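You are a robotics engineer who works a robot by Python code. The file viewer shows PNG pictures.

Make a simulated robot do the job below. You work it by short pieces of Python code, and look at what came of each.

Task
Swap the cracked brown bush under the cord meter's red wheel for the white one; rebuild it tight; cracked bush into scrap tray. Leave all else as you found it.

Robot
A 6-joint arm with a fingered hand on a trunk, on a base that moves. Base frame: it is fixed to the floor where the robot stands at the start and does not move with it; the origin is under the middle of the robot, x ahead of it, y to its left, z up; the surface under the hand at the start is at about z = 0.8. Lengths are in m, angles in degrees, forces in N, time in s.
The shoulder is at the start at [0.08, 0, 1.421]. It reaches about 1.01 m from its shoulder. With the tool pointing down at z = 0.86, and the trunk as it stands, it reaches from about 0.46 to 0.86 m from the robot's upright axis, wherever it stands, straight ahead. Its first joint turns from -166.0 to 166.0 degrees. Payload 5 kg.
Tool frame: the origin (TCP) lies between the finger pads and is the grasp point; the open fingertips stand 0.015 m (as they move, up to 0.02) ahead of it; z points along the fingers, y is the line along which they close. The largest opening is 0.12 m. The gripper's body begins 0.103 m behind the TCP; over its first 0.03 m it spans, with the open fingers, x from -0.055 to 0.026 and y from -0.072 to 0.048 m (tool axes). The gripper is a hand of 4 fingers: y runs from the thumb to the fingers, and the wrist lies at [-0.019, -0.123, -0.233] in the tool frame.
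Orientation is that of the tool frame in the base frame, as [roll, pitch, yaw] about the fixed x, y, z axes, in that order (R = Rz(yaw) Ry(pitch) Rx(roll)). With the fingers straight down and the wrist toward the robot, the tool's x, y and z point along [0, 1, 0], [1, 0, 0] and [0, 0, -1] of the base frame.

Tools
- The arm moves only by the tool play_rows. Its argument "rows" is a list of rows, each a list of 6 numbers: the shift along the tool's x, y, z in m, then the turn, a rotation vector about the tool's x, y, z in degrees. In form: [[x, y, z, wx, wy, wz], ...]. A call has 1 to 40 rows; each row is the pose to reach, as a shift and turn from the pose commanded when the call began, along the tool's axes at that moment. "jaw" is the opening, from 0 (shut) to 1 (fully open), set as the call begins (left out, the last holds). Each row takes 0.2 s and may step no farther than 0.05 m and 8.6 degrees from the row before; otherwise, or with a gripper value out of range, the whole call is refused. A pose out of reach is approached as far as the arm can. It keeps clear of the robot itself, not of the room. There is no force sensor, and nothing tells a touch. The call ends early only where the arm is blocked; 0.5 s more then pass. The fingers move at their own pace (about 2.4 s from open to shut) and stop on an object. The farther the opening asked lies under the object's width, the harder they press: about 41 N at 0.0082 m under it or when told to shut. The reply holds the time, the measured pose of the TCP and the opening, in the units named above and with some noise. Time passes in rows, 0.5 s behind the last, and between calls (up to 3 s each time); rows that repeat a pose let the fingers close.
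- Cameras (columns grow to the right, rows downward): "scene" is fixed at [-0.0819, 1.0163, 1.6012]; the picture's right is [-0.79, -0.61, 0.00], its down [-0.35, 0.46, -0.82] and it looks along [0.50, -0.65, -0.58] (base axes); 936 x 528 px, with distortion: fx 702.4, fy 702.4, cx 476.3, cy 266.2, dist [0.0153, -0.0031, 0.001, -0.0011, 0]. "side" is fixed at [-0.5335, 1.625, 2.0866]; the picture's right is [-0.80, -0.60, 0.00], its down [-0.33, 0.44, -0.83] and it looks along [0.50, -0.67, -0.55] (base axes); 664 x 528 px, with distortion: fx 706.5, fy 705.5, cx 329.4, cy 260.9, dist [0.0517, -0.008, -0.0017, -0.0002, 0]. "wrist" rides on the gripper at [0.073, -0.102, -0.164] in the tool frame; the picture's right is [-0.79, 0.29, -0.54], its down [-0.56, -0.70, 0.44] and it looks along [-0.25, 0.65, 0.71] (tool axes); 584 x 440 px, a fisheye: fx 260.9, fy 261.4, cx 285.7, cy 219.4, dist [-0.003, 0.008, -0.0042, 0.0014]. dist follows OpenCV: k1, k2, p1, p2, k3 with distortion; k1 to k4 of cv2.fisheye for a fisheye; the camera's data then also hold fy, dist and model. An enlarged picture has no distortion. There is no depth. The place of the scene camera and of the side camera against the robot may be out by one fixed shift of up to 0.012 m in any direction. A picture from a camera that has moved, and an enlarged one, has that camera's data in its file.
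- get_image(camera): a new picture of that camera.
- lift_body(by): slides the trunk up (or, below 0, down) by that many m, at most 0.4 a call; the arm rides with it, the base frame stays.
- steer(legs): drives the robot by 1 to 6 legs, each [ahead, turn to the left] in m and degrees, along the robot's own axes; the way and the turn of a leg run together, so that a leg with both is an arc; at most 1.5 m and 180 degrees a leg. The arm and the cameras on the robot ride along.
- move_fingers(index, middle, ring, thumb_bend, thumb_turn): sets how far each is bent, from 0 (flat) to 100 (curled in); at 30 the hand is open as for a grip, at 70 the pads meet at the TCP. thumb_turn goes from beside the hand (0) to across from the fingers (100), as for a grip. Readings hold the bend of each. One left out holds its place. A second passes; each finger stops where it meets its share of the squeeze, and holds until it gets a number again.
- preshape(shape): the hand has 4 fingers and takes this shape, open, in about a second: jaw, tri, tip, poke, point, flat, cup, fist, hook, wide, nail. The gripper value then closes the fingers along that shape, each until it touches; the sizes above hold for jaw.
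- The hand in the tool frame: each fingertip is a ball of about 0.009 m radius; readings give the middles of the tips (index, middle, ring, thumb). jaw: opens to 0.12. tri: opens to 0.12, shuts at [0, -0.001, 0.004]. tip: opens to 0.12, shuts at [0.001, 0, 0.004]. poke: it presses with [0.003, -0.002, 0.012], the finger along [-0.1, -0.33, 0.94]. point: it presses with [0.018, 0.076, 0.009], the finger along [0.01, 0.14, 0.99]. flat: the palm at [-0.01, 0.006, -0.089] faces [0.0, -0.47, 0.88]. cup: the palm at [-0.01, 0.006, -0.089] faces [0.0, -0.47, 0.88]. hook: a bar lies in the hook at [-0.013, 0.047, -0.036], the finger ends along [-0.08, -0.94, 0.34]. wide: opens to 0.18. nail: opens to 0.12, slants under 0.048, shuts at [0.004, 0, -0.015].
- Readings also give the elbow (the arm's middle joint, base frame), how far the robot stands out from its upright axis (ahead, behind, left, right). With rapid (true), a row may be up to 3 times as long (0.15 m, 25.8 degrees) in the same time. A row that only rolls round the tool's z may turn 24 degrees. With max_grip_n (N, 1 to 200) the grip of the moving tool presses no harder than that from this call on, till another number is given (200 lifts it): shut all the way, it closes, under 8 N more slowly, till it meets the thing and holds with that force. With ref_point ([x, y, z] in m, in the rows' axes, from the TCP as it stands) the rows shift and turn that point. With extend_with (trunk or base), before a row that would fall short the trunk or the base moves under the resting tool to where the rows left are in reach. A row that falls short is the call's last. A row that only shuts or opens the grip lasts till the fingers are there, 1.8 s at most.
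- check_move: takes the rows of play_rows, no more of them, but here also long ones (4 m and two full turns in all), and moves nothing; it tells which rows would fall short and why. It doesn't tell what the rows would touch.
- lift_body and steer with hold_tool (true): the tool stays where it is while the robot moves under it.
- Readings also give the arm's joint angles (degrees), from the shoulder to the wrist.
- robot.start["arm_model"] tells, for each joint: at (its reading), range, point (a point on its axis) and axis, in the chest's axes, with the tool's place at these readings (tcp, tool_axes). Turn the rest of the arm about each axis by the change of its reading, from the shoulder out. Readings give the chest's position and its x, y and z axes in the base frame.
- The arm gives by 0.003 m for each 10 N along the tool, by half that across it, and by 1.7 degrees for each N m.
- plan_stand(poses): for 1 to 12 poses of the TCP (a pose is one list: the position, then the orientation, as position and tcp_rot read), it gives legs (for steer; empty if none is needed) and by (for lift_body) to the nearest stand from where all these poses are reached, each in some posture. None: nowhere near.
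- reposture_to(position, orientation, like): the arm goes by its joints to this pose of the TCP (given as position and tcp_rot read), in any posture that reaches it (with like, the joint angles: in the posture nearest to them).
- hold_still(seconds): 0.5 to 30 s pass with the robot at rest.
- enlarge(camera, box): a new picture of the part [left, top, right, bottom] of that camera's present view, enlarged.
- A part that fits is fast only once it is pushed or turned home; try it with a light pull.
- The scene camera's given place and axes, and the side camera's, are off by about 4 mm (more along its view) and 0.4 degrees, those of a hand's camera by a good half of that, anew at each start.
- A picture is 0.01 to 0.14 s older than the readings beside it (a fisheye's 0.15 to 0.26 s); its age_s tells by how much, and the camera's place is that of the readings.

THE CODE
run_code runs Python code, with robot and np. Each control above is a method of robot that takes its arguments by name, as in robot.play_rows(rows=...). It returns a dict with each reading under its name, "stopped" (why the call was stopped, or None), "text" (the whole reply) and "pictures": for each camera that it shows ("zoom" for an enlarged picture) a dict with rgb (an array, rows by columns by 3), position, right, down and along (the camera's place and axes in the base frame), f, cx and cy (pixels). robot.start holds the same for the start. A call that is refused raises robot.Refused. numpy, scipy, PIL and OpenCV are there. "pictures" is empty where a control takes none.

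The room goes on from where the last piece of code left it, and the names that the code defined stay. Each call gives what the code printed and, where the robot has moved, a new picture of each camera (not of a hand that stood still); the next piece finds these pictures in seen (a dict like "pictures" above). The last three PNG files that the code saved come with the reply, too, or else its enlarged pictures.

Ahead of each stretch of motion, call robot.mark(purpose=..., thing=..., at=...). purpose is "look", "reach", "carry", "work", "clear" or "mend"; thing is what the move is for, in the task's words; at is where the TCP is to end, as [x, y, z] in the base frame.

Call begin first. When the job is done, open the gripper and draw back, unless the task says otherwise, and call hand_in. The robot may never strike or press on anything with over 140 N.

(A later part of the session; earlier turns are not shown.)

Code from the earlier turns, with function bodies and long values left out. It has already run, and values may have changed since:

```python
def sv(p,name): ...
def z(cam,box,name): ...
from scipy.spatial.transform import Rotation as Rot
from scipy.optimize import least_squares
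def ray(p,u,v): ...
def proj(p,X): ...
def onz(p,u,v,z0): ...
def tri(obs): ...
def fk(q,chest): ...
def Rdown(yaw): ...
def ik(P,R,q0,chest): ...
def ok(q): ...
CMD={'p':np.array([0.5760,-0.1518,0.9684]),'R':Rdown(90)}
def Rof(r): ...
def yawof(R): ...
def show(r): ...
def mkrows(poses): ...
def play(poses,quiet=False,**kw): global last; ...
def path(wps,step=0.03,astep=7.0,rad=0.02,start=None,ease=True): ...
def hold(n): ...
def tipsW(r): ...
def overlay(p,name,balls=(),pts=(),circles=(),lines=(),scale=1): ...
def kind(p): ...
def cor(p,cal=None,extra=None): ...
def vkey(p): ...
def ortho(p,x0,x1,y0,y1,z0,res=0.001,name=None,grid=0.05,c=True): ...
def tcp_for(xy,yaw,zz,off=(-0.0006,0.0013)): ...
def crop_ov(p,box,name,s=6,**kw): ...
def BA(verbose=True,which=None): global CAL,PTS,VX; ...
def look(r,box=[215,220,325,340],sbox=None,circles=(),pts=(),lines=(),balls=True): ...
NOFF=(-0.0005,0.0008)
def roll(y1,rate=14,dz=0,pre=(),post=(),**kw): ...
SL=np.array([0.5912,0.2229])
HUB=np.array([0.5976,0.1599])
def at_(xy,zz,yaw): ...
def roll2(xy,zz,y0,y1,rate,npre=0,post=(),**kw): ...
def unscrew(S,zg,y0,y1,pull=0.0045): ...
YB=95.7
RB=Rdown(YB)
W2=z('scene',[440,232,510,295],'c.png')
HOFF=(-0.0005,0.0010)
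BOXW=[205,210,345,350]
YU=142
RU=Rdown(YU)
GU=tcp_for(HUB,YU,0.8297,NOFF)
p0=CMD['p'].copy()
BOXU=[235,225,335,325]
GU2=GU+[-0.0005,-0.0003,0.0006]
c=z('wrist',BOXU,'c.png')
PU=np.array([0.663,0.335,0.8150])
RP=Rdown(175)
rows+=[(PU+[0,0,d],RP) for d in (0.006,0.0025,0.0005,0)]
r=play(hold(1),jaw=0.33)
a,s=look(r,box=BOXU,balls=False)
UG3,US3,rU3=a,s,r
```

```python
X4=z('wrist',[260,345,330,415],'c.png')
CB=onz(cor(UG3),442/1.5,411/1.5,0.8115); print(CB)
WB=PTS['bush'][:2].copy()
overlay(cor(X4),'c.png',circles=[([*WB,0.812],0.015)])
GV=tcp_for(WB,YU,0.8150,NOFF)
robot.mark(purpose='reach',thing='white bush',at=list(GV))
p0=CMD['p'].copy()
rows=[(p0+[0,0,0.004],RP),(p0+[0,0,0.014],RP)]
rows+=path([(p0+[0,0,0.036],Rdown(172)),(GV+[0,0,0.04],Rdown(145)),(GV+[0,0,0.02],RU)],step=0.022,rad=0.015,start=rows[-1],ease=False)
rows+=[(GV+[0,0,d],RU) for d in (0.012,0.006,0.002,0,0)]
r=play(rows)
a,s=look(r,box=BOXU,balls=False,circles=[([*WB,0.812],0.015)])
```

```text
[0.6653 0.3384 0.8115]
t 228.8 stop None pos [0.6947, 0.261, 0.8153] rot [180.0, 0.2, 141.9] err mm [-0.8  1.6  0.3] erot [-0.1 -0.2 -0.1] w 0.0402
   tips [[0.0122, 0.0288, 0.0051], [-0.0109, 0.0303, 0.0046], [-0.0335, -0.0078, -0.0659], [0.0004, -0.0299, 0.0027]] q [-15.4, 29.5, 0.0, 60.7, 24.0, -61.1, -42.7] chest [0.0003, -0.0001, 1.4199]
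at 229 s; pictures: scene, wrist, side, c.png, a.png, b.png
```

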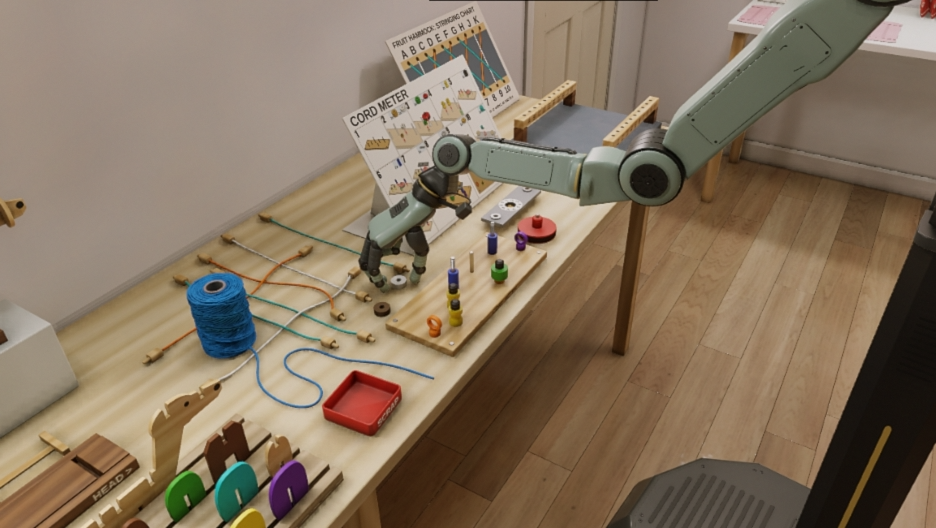

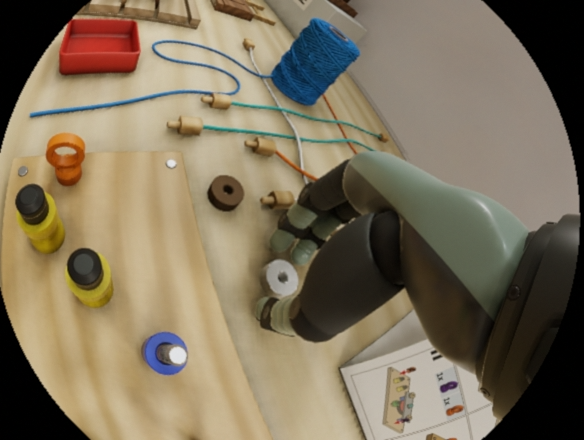

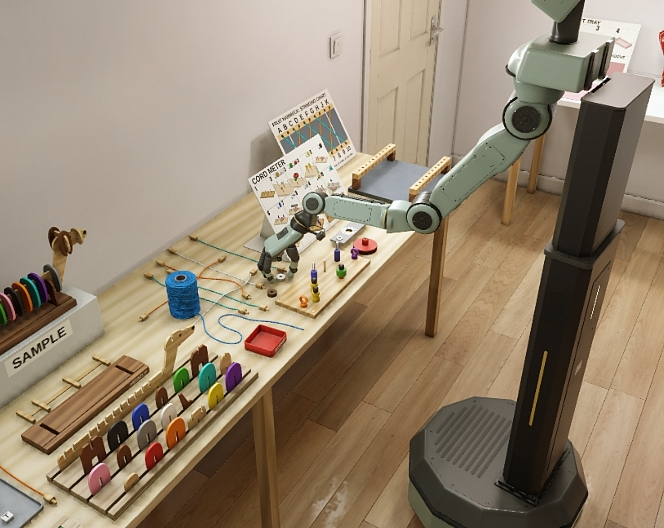

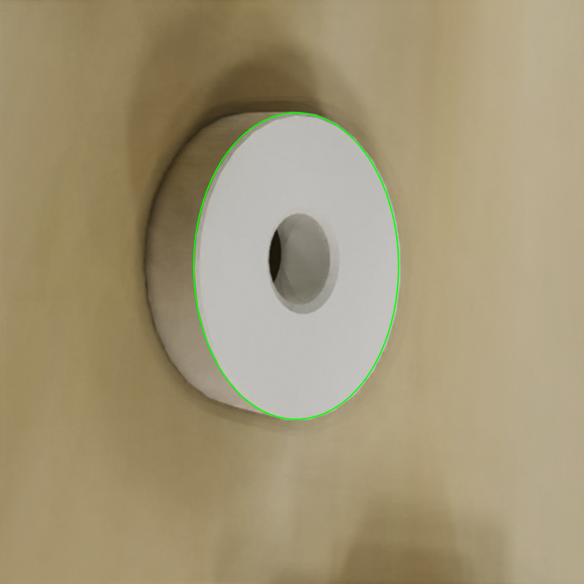

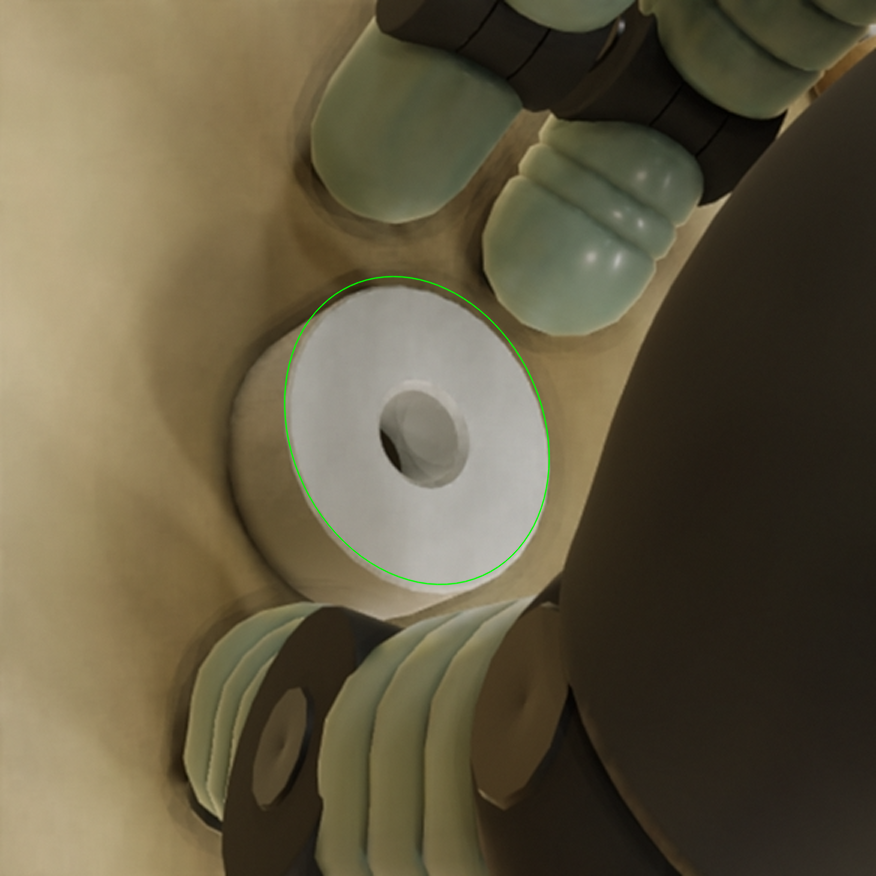

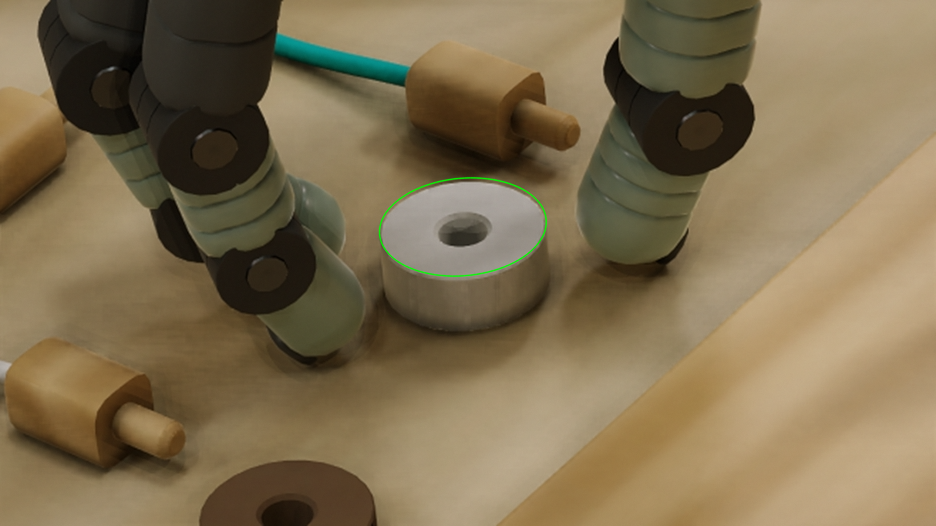

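```python
GV2=GV+[0.0004,-0.0012,0]
r=play([(GV2,RU)]*4,jaw=0.17)
HV=tcp_for(HUB,YU,0.8795,NOFF)
robot.mark(purpose='carry',thing='white bush onto the axle',at=list(tcp_for(HUB,YU,0.831,NOFF)))
rows=[(GV2+[0,0,0.004],RU)]
rows+=path([(GV2+[0,0,0.075],RU),([0.645,0.18,0.908],RU),(HV+[0,0,0.026],RU),(HV+[0,0,0.008],RU)],step=0.026,rad=0.025,start=rows[-1])
rows+=[(HV+[0,0,d],RU) for d in (0.004,0.001,0,0)]
r=play(rows)
a,s=look(r,box=BOXU,balls=False,circles=[([*HUB,0.860],0.0025)])
VG1,VS1,rV1=a,s,r
VD1=z('side',[305,240,345,280],'c.png')
```

```text
t 230.1 stop None pos [0.6958, 0.2582, 0.8149] rot [-179.9, 0.2, 141.9] err mm [-0.1 -0.  -0.1] erot [-0.2 -0.1 -0.1] w 0.0222
   tips [[0.0103, 0.0196, 0.005], [-0.0123, 0.0182, 0.0034], [-0.033, -0.0084, -0.0694], [-0.0008, -0.02, 0.0033]] q [-15.2, 29.5, 0.0, 60.8, 24.0, -61.4, -42.9] chest [0.0008, 0.0001, 1.4199]
t 233.8 stop None pos [0.5973, 0.1596, 0.8799] rot [-179.9, 0.2, 141.9] err mm [0.6 0.  0.4] erot [-0.2 -0.1 -0.1] w 0.0208
   tips [[0.0113, 0.0182, 0.0043], [-0.0109, 0.0202, 0.0047], [-0.0327, -0.0069, -0.0728], [0.0001, -0.0232, 0.0039]] q [-6.6, 12.7, 0.0, 97.3, 25.3, -82.8, -42.4] chest [0.0008, 0.0, 1.4199]
at 234 s; pictures: scene, wrist, side, a.png, b.png, c.png
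```

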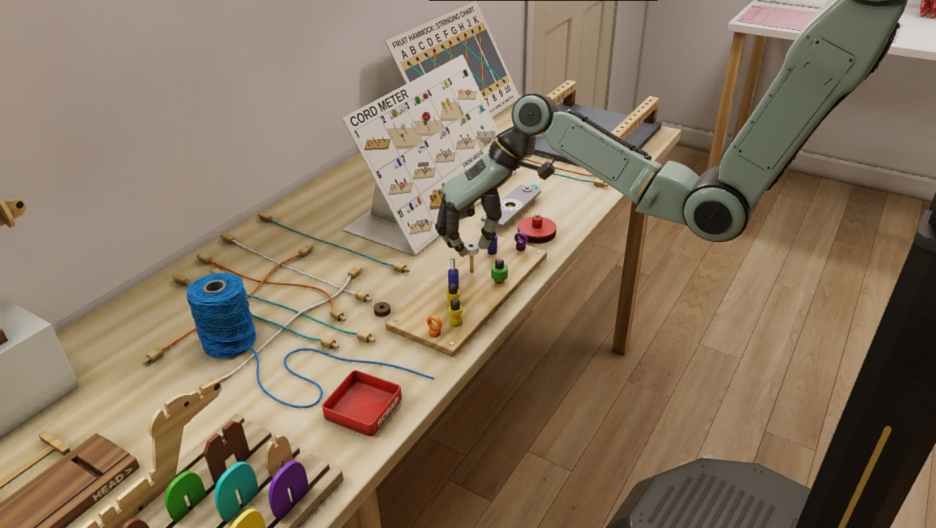

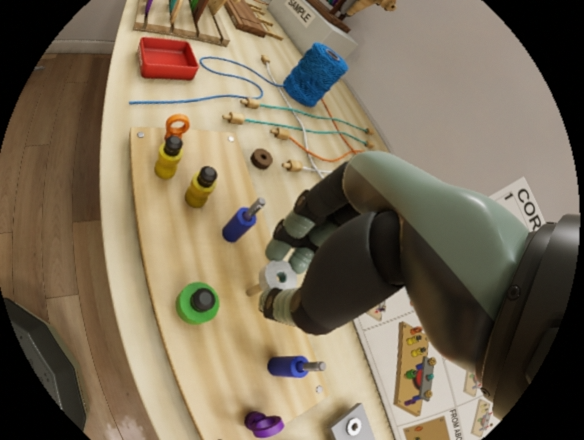

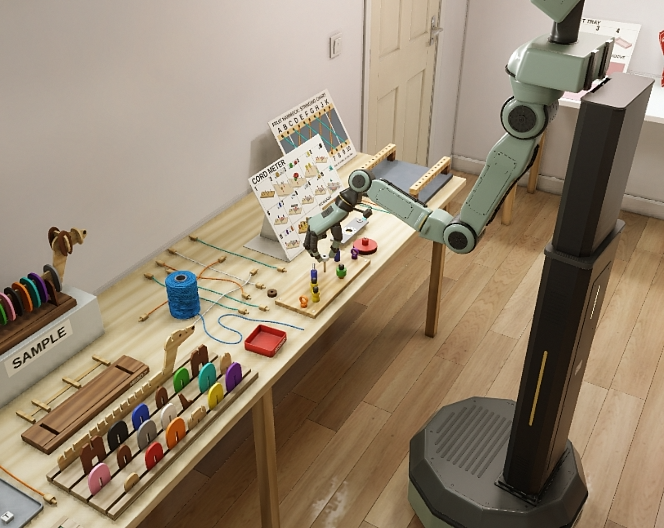

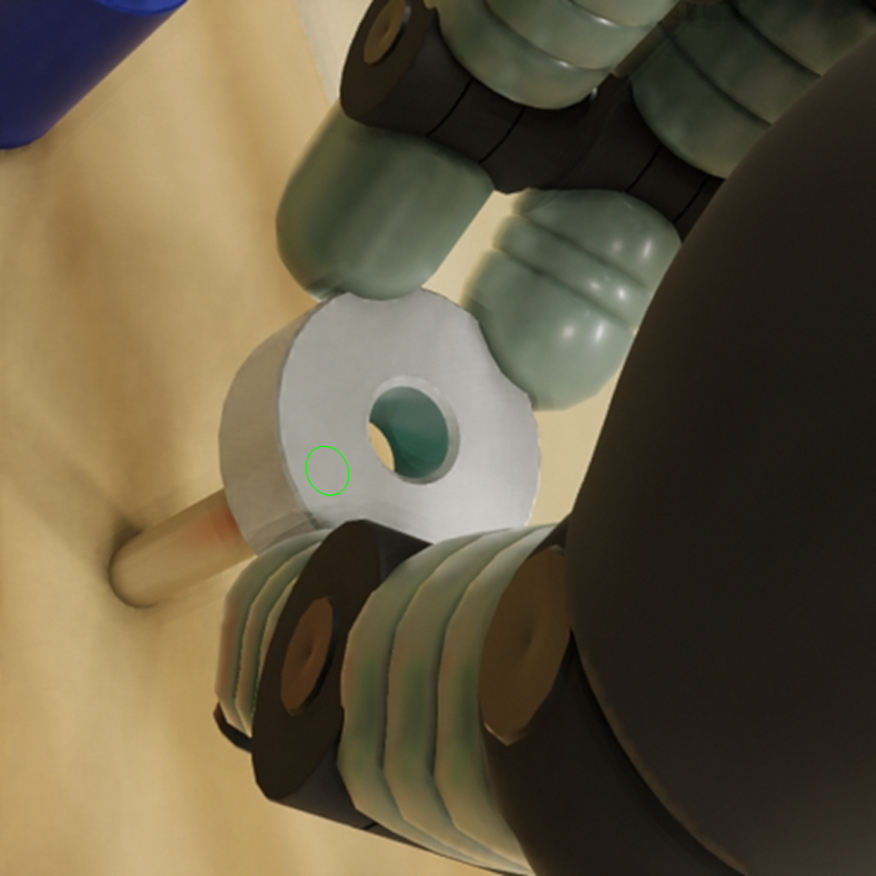

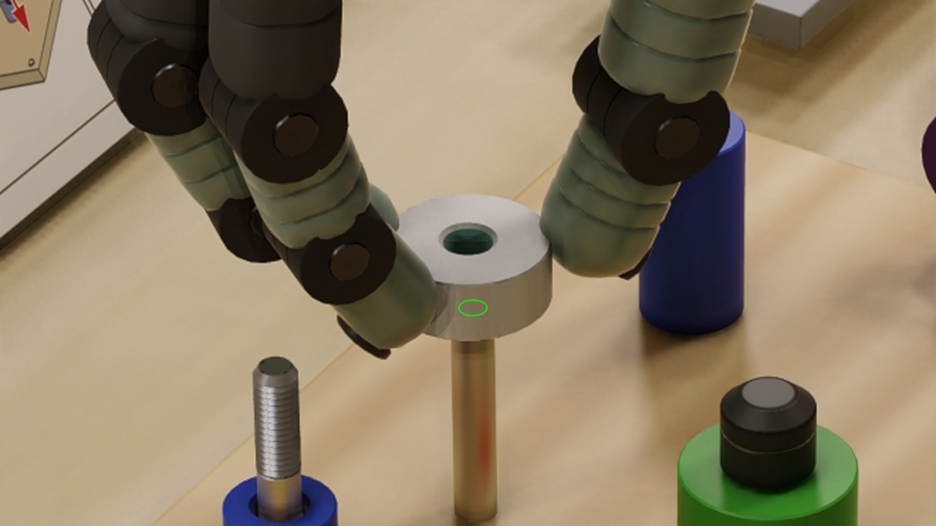

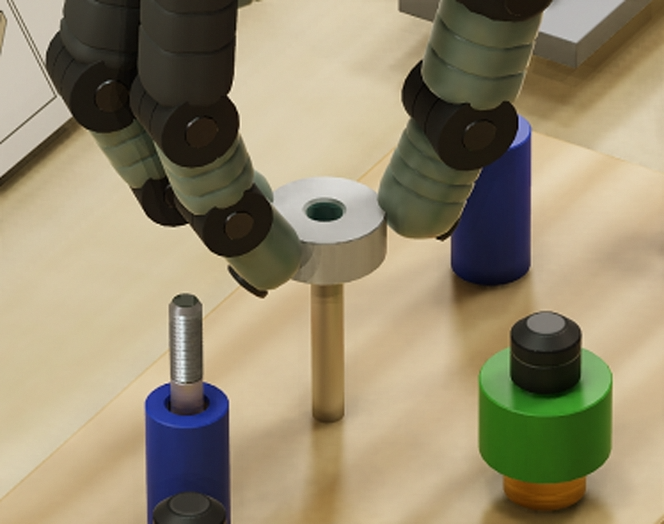

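```python
def U(u,v,s=1.5): return ((u+0.5)/s-0.5,(v+0.5)/s-0.5)
X,res=tri([(cor(VG1),*U(413.5,430)),(cor(VS1),468,239)]);print(X,res,(X[:2]-HUB)*1000)
print(onz(cor(VG1),*U(413.5,430),0.8769)[:2]-HUB, onz(cor(VS1),468,239,0.8769)[:2]-HUB)
overlay(cor(VG1),'a.png',circles=[([*HUB,0.816],0.004),([*HUB,0.84],0.004),(X,0.015),(X-[0,0,0.012],0.015),(X-[0,0,0.012],0.0045)],scale=1.5)
overlay(cor(VS1),'b.png',circles=[([*HUB,0.816],0.004),([*HUB,0.84],0.004),(X,0.015),(X-[0,0,0.012],0.015)])
```

```text
[0.5987 0.1597 0.8743] [0.0002 0.0002] [ 1.1177 -0.1965]
[-0.0004 -0.0006] [-0.0016  0.003 ]
at 234 s; pictures: a.png, b.png
```

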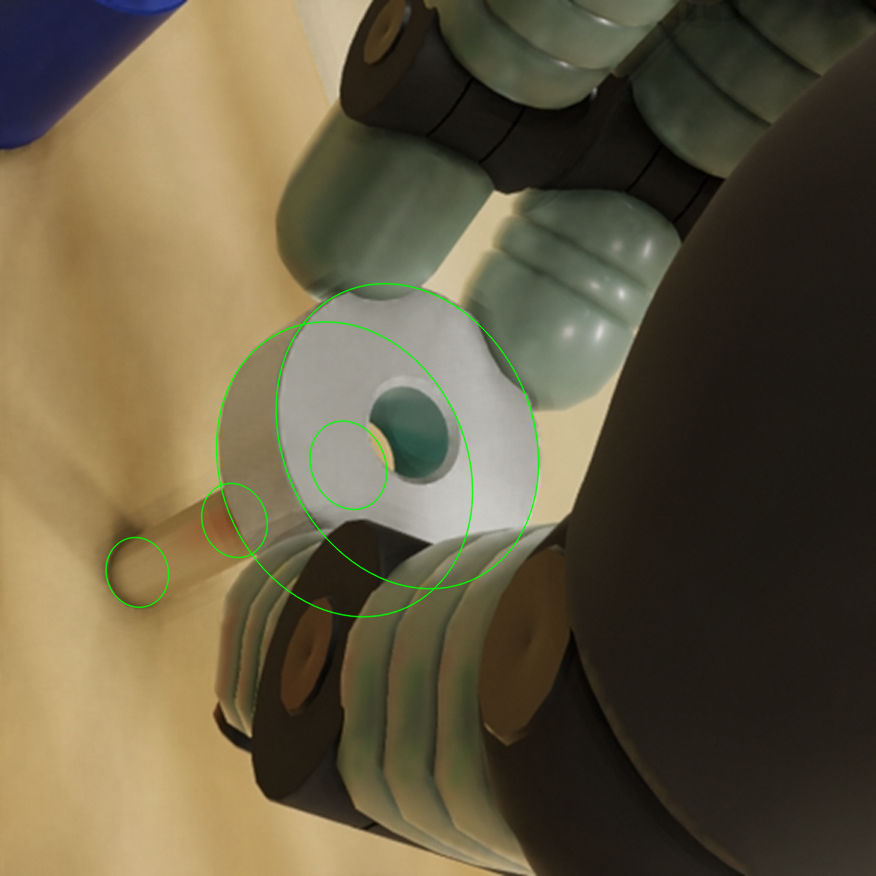

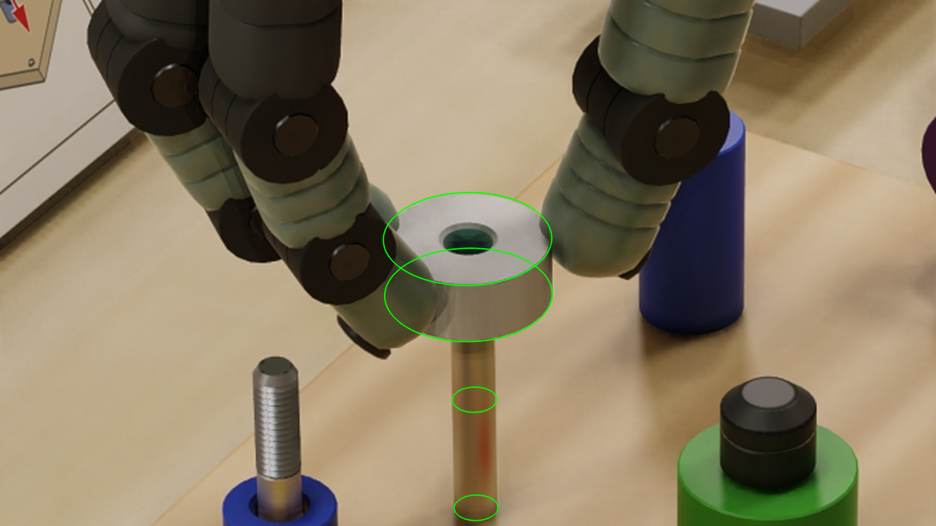

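```python
HV2=HV+[-0.0011,0.0002,0]
r=play([(HV2+[0,0,-d],RU) for d in (0.0005,0.003,0.006,0.009,0.012)])
a,s=look(r,box=BOXU,balls=False,circles=[([*HUB,0.860],0.0025)])
```

```text
t 235.3 stop None pos [0.5957, 0.1597, 0.8683] rot [-179.9, 0.2, 141.9] err mm [ 0.1 -0.1  0.8] erot [-0.2 -0.1 -0.1] w 0.0215
   tips [[0.0123, 0.0179, 0.0052], [-0.0121, 0.0195, 0.0041], [-0.0329, -0.0074, -0.0749], [0.0004, -0.0224, 0.0032]] q [-6.5, 12.1, 0.0, 96.3, 25.5, -81.4, -43.2] chest [0.0009, 0.0002, 1.4199]
at 235 s; pictures: scene, wrist, side, a.png, b.png
```

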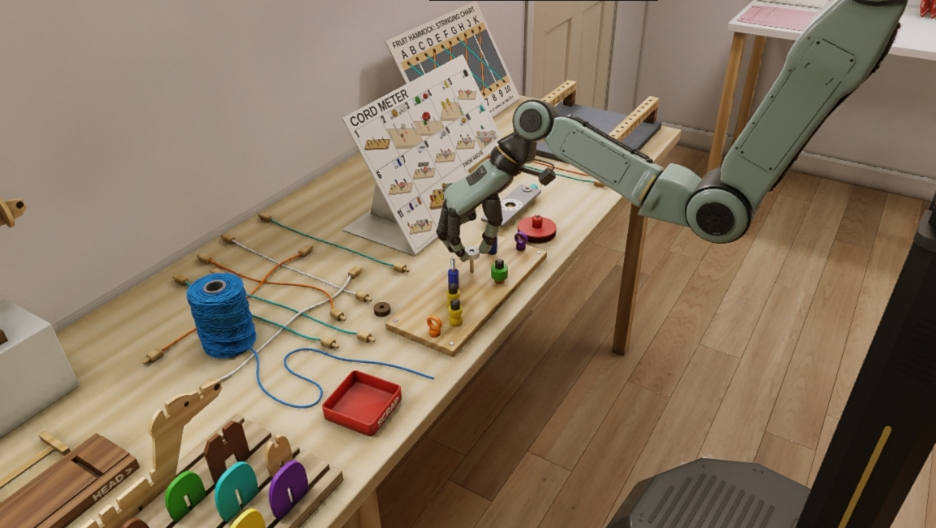

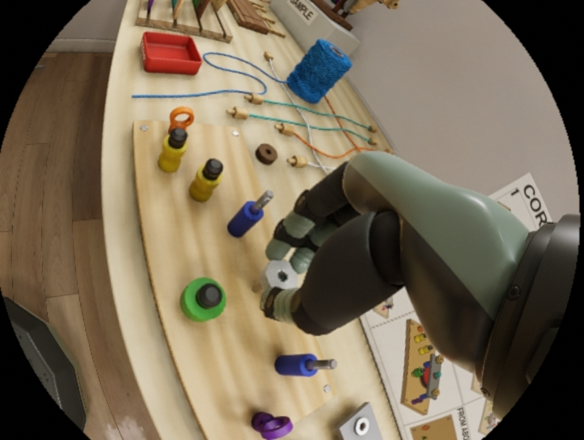

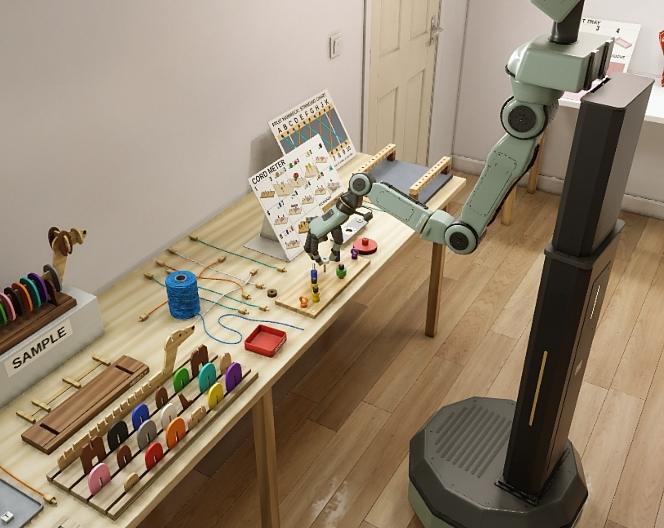

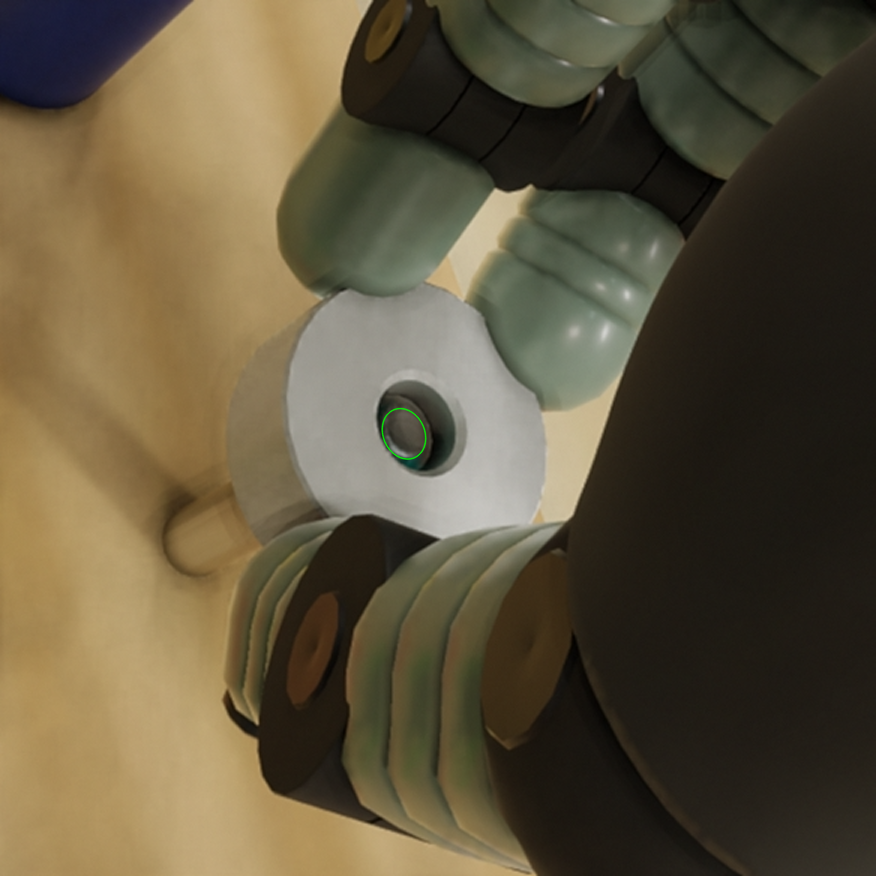

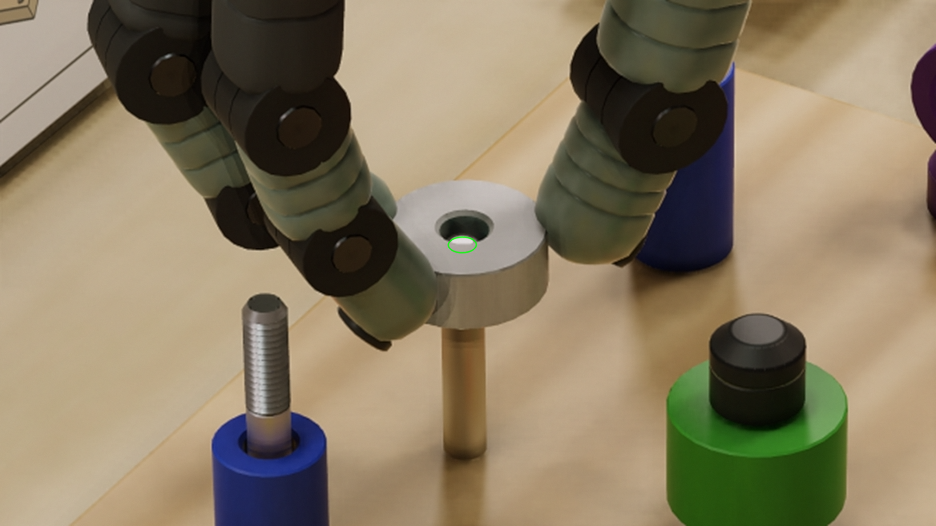

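```python
GV3=np.array([HV2[0],HV2[1],0.8312])
r=play([(GV3+[0,0,d],RU) for d in (0.030,0.021,0.012,0.005,0.0015,0)])
robot.mark(purpose='clear',thing='white bush',at=list(GV3+[0,0,0.08]))
r=play([(GV3+[0,0,0.001],RU)]*2,jaw=0.33)
c=z('scene',[450,245,500,285],'c.png');overlay(cor(c),'c.png',circles=[([*HUB,0.828],0.015)])
WT=np.array([0.5831,-0.0478])
GW3=tcp_for(WT,YB,0.8352,HOFF)
robot.mark(purpose='reach',thing='red wheel, by its hub',at=list(GW3))
p0=CMD['p'].copy()
rows=[(p0+[0,0,0.006],RU),(p0+[0,0,0.022],RU)]
rows+=path([(p0+[0,0,0.09],RU),([0.59,0.06,0.922],Rdown(118)),(GW3+[0,0,0.07],Rdown(97)),(GW3+[0,0,0.03],RB)],step=0.03,rad=0.03,start=rows[-1],ease=False)
rows+=[(GW3+[0,0,d],RB) for d in (0.018,0.009,0.003,0,0)]
r=play(rows)
a,s=look(r,box=BOXW,balls=False,circles=[([*WT,0.8385],0.011)])
```

```text
t 237.0 stop None pos [0.5955, 0.1597, 0.8318] rot [180.0, 0.2, 141.9] err mm [-0.1 -0.1  0.6] erot [-0.1 -0.2 -0.1] w 0.0218
   tips [[0.0123, 0.0179, 0.0052], [-0.0121, 0.0195, 0.0041], [-0.0336, -0.007, -0.0744], [0.0004, -0.0224, 0.0032]] q [-6.5, 11.2, 0.0, 91.3, 26.0, -75.9, -45.7] chest [0.0008, 0.0001, 1.4199]
t 238.9 stop None pos [0.5954, 0.1597, 0.8319] rot [-179.9, 0.2, 141.9] err mm [-0.2 -0.1 -0.3] erot [-0.2 -0.1 -0.1] w 0.0393
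   tips [[0.0106, 0.0289, 0.0051], [-0.0109, 0.0275, 0.0052], [-0.0334, -0.0075, -0.065], [0.0004, -0.0281, 0.0036]] q [-6.5, 11.2, 0.0, 91.3, 26.0, -76.0, -45.7] chest [0.0008, 0.0001, 1.4199]
t 242.6 stop None pos [0.5822, -0.0488, 0.8335] rot [-179.9, 0.0, 96.0] err mm [ 0.1 -1.4 -1.7] erot [-0.   0.1  0.3] w 0.0394
   tips [[0.0106, 0.0289, 0.0051], [-0.0109, 0.0275, 0.0052], [-0.0334, -0.0075, -0.065], [0.0001, -0.0294, 0.0036]] q [11.8, 2.0, 0.0, 103.3, 11.2, -70.0, -18.2] chest [0.0007, -0.0001, 1.4199]
at 243 s; pictures: scene, wrist, side, c.png, a.png, b.png
```

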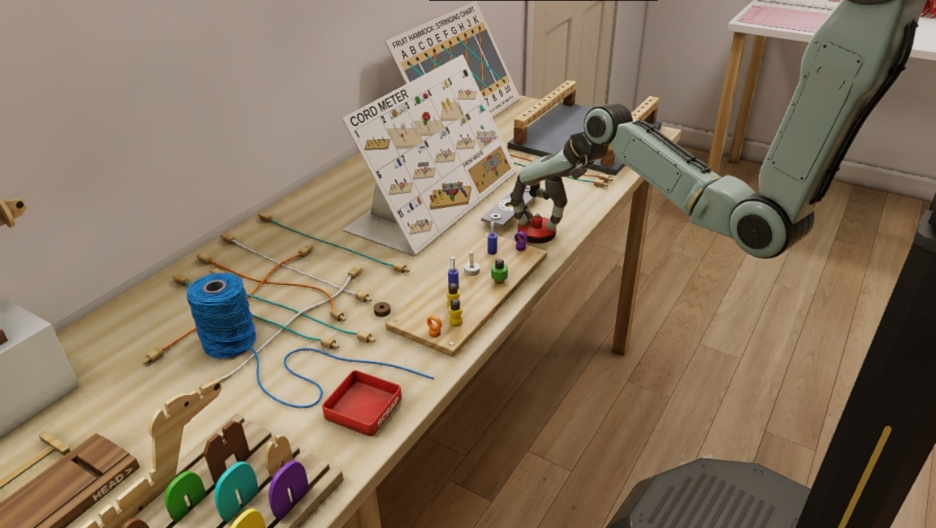

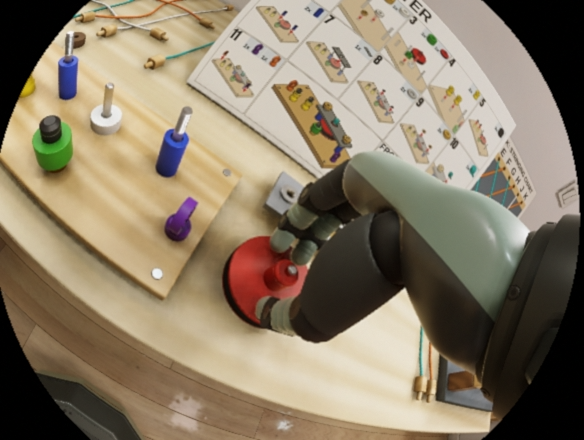

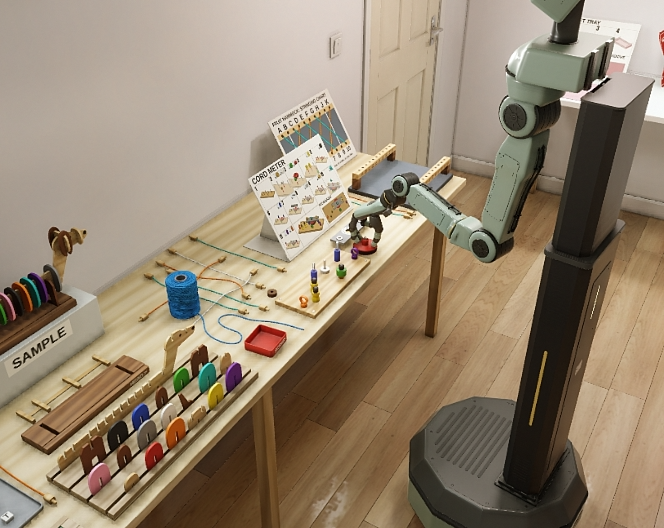

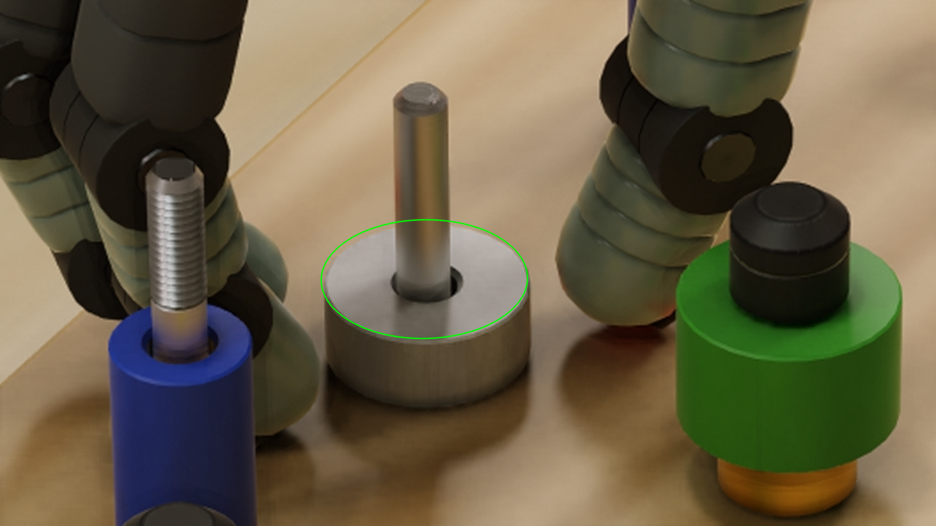

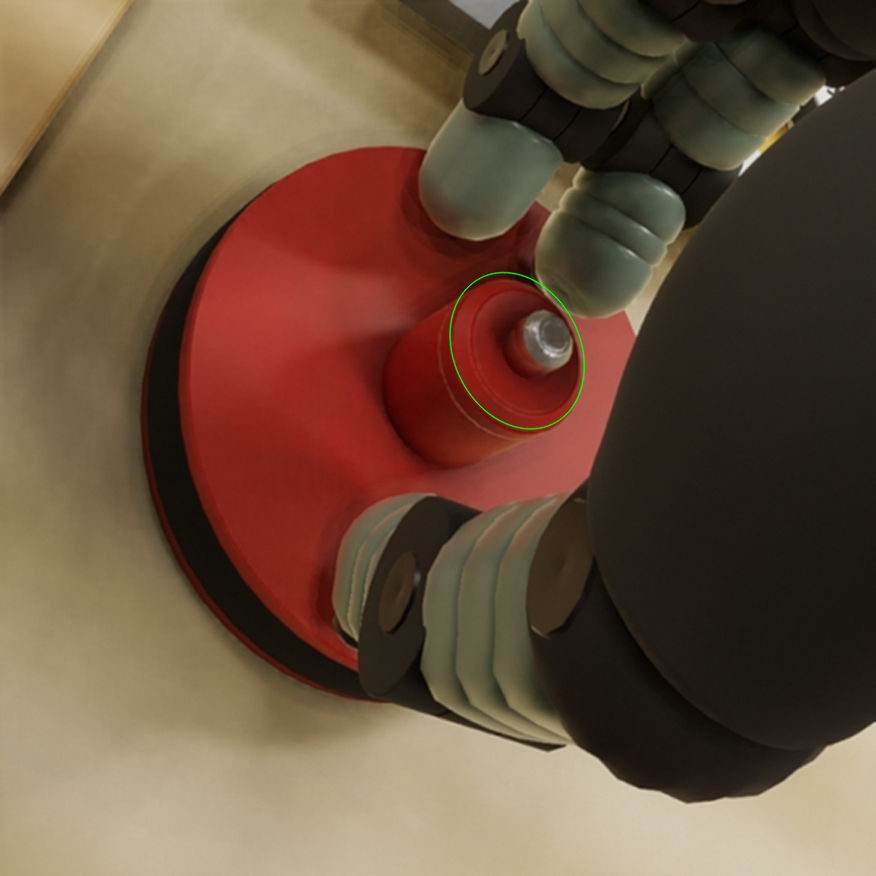

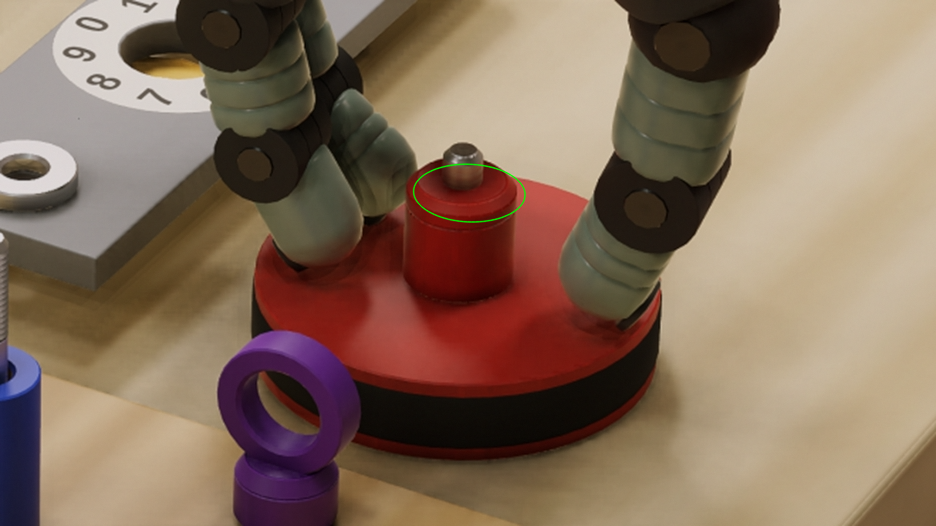

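```python
r=play([(GW3+[0.0005,0.0005,0],RB)]*5,jaw=0.098)
HW=tcp_for(HUB,YB,0.8995,HOFF)
robot.mark(purpose='carry',thing='red wheel onto the axle',at=list(tcp_for(HUB,YB,0.863,HOFF)))
p0=CMD['p'].copy()
rows=[(p0+[0,0,0.004],RB)]
rows+=path([(p0+[0,0,0.103],RB),([0.595,0.14,0.938],RB),(HW+[0,0,0.03],RB),(HW+[0,0,0.008],RB)],step=0.028,rad=0.03,start=rows[-1])
rows+=[(HW+[0,0,d],RB) for d in (0.004,0.001,0,0)]
r=play(rows)
a,s=look(r,box=BOXW,sbox=[440,215,505,280],balls=False)
WG3,WS3,rW3=a,s,r
```

```text
t 244.9 stop None pos [0.5832, -0.0472, 0.8352] rot [180.0, 0.0, 96.0] err mm [ 0.6 -0.3  0. ] erot [-0.   0.   0.3] w 0.0144
   tips [[0.011, 0.0125, 0.0042], [-0.0111, 0.0147, 0.0053], [-0.0325, -0.005, -0.0779], [0.0003, -0.0163, 0.0029]] q [11.6, 2.1, 0.0, 103.3, 11.1, -70.1, -18.1] chest [0.0008, -0.0001, 1.4199]
t 249.0 stop None pos [0.5969, 0.1604, 0.899] rot [-179.9, 0.0, 96.0] err mm [ 0.3  0.1 -0.5] erot [-0.   0.1  0.3] w 0.0131
   tips [[0.0118, 0.0127, 0.0046], [-0.0111, 0.0147, 0.0053], [-0.0325, -0.005, -0.0779], [0.0003, -0.0163, 0.0029]] q [-18.0, 7.6, 0.0, 107.6, -7.4, -79.0, 11.1] chest [0.0008, 0.0001, 1.4199]
at 249 s; pictures: scene, wrist, side, a.png, b.png
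```

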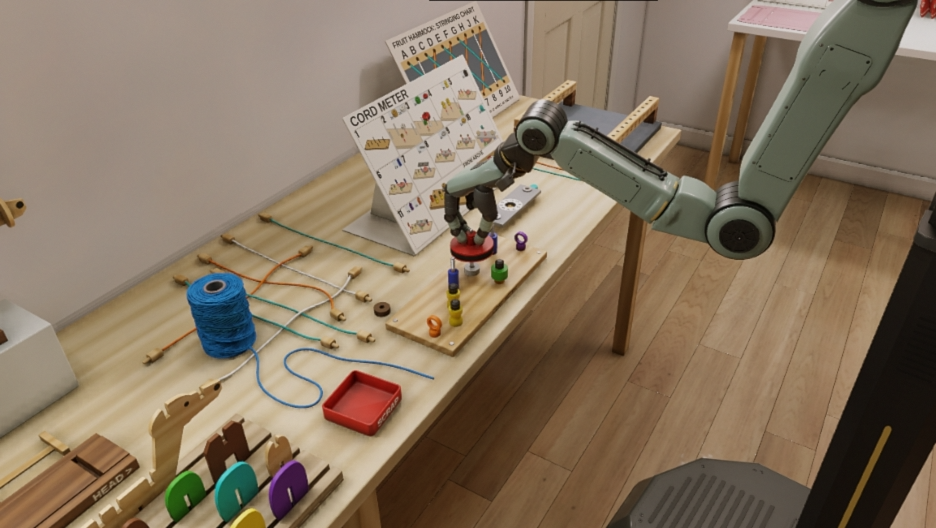

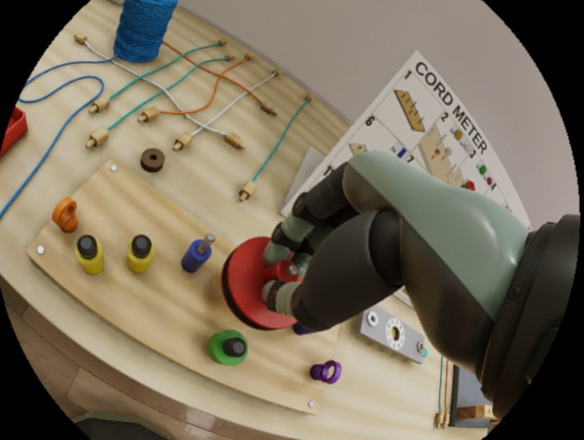

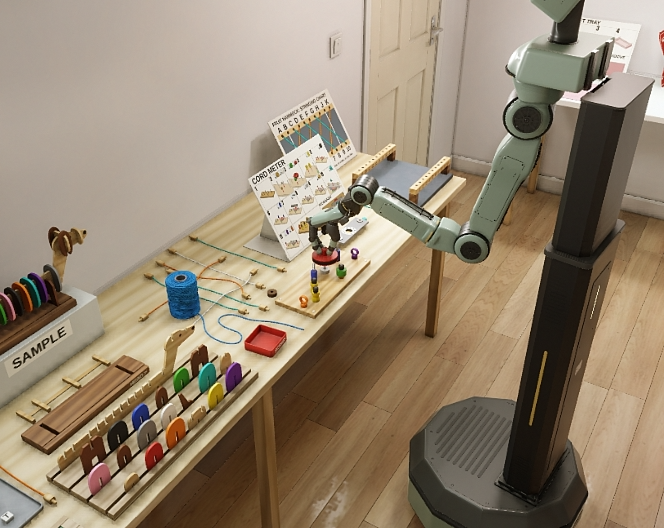

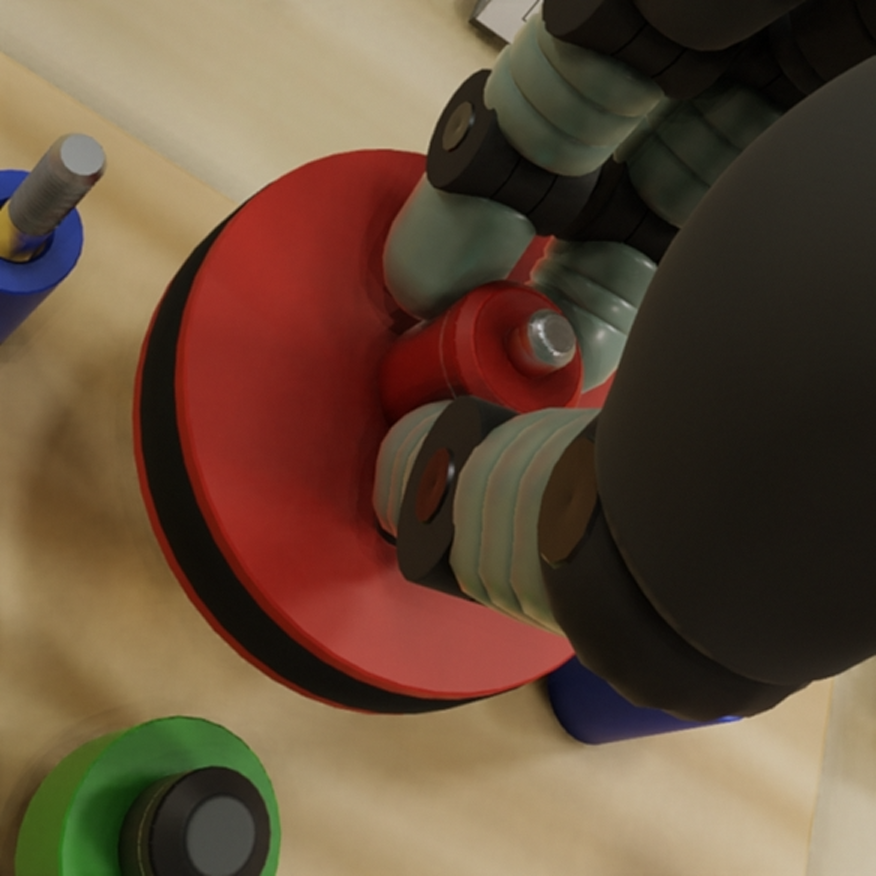

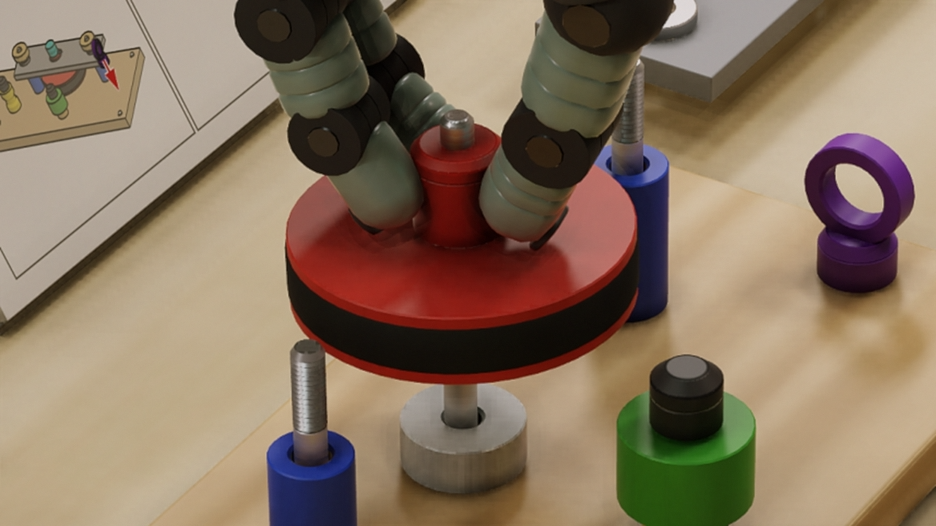

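```python
from scipy.ndimage import map_coordinates, gaussian_filter
def circ3(C,Rm,zz,rad,t): return C+(np.c_[rad*np.cos(t),rad*np.sin(t),np.full(len(t),zz)])@Rm.T
def edge_pts(p,C,Rm,zz,rad,sign,chan,span=75,search=7,thr=2.0):
    """edge points near the camera-facing arc; sign = +1 when chan rises toward the picture of +z"""
    q=cor(p);v=q['position']-C;a0=np.arctan2(v[1],v[0]);t=a0+np.radians(np.linspace(-span,span,61))
    P=proj(q,circ3(C,Rm,zz,rad,t));P2=proj(q,circ3(C,Rm,zz,rad,t+0.01));Pu=proj(q,circ3(C,Rm,zz+0.001,rad,t))
    T_=P2-P;N=np.c_[-T_[:,1],T_[:,0]];N/=np.linalg.norm(N,axis=1)[:,None];N*=np.sign(((Pu-P)*N).sum(1))[:,None]
    im=gaussian_filter(chan(p['rgb'].astype(float)),0.8);out=[]
    ss=np.arange(-search,search+.01,0.25)
    for a_,n,tt in zip(P,N,t):
        L=a_+ss[:,None]*n
        if L.min()<1 or L[:,0].max()>im.shape[1]-2 or L[:,1].max()>im.shape[0]-2: continue
        g=np.gradient(map_coordinates(im,L.T[::-1],order=1),0.25)*sign;k=g.argmax()
        if g[k]>thr and 0<k<len(ss)-1: out.append((L[k],n,tt))
    return out
redness=lambda im: im[...,0]-0.5*(im[...,1]+im[...,2])
def fit_wheel(pics,pins,C0,dims,free='pose'):
    x=np.r_[C0,0,0,dims]
    for it in range(3):
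        Rm=Rot.from_rotvec([x[3],x[4],0]).as_matrix()
        E=[(cor(p),k,edge_pts(p,x[:3],Rm,x[5+k],x[7],sg,redness,search=7 if it==0 else 3)) for p in pics for k,sg in ((0,-1),(1,1))]
        def f(y):
            xx=x.copy();xx[idx]=y;Rm=Rot.from_rotvec([xx[3],xx[4],0]).as_matrix();res=[]
            for q,k,e in E:
                if not e: continue
                t=np.array([w[2] for w in e]);P=proj(q,circ3(xx[:3],Rm,xx[5+k],xx[7],t))
                res+=list(((P-np.array([w[0] for w in e]))*np.array([w[1] for w in e])).sum(1))
            for p,u,v in pins: res+=list(4*(proj(cor(p),xx[:3]+Rm@[0,0,xx[8]])[0]-[u,v]))
            return np.array(res)
        idx=[0,1,2,3,4] if free=='pose' else [5,6,7,8]
        s_=least_squares(f,x[idx],x_scale=0.001,loss='soft_l1');x[idx]=s_.x
    return x,np.sqrt(np.mean(s_.fun**2)),[len(e[2]) for e in E]
xd,e,n=fit_wheel([W2],[(W2,*U(569,149,1.3))],np.array([*HUB,0.828]),[0.002,0.0157,0.041,0.0465],free='dims');print(xd,e,n)
DIM=xd[5:]
xw,e,n=fit_wheel([WG3,WS3],[(WG3,*U(553,335)),(WS3,457,116)],np.array([*HUB,0.864]),DIM);print(xw,e,n,'off mm',(xw[:2]-HUB)*1000,'tilt',np.degrees(xw[3:5]))
Rm=Rot.from_rotvec([xw[3],xw[4],0]).as_matrix();t=np.linspace(0,2*np.pi,90)
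L=[circ3(xw[:3],Rm,xw[5+k],xw[7],t) for k in (0,1)]+[circ3(xw[:3],Rm,xw[8],0.0025,t)]
overlay(cor(WG3),'a.png',lines=L,circles=[([*SL,0.884],0.003),(PTS['cap'],0.005)],scale=1.5);overlay(cor(WS3),'b.png',lines=L)
```

```text
[0.5976 0.1599 0.828  0.     0.     0.0027 0.0147 0.0405 0.0467] 0.7093796258077897 [42, 53]
[0.5948 0.1596 0.8639 0.0067 0.0653 0.0027 0.0147 0.0405 0.0467] 1.3764990270485615 [58, 52, 57, 61] off mm [-2.7945 -0.3438] tilt [0.3813 3.7426]
at 249 s; pictures: a.png, b.png
```

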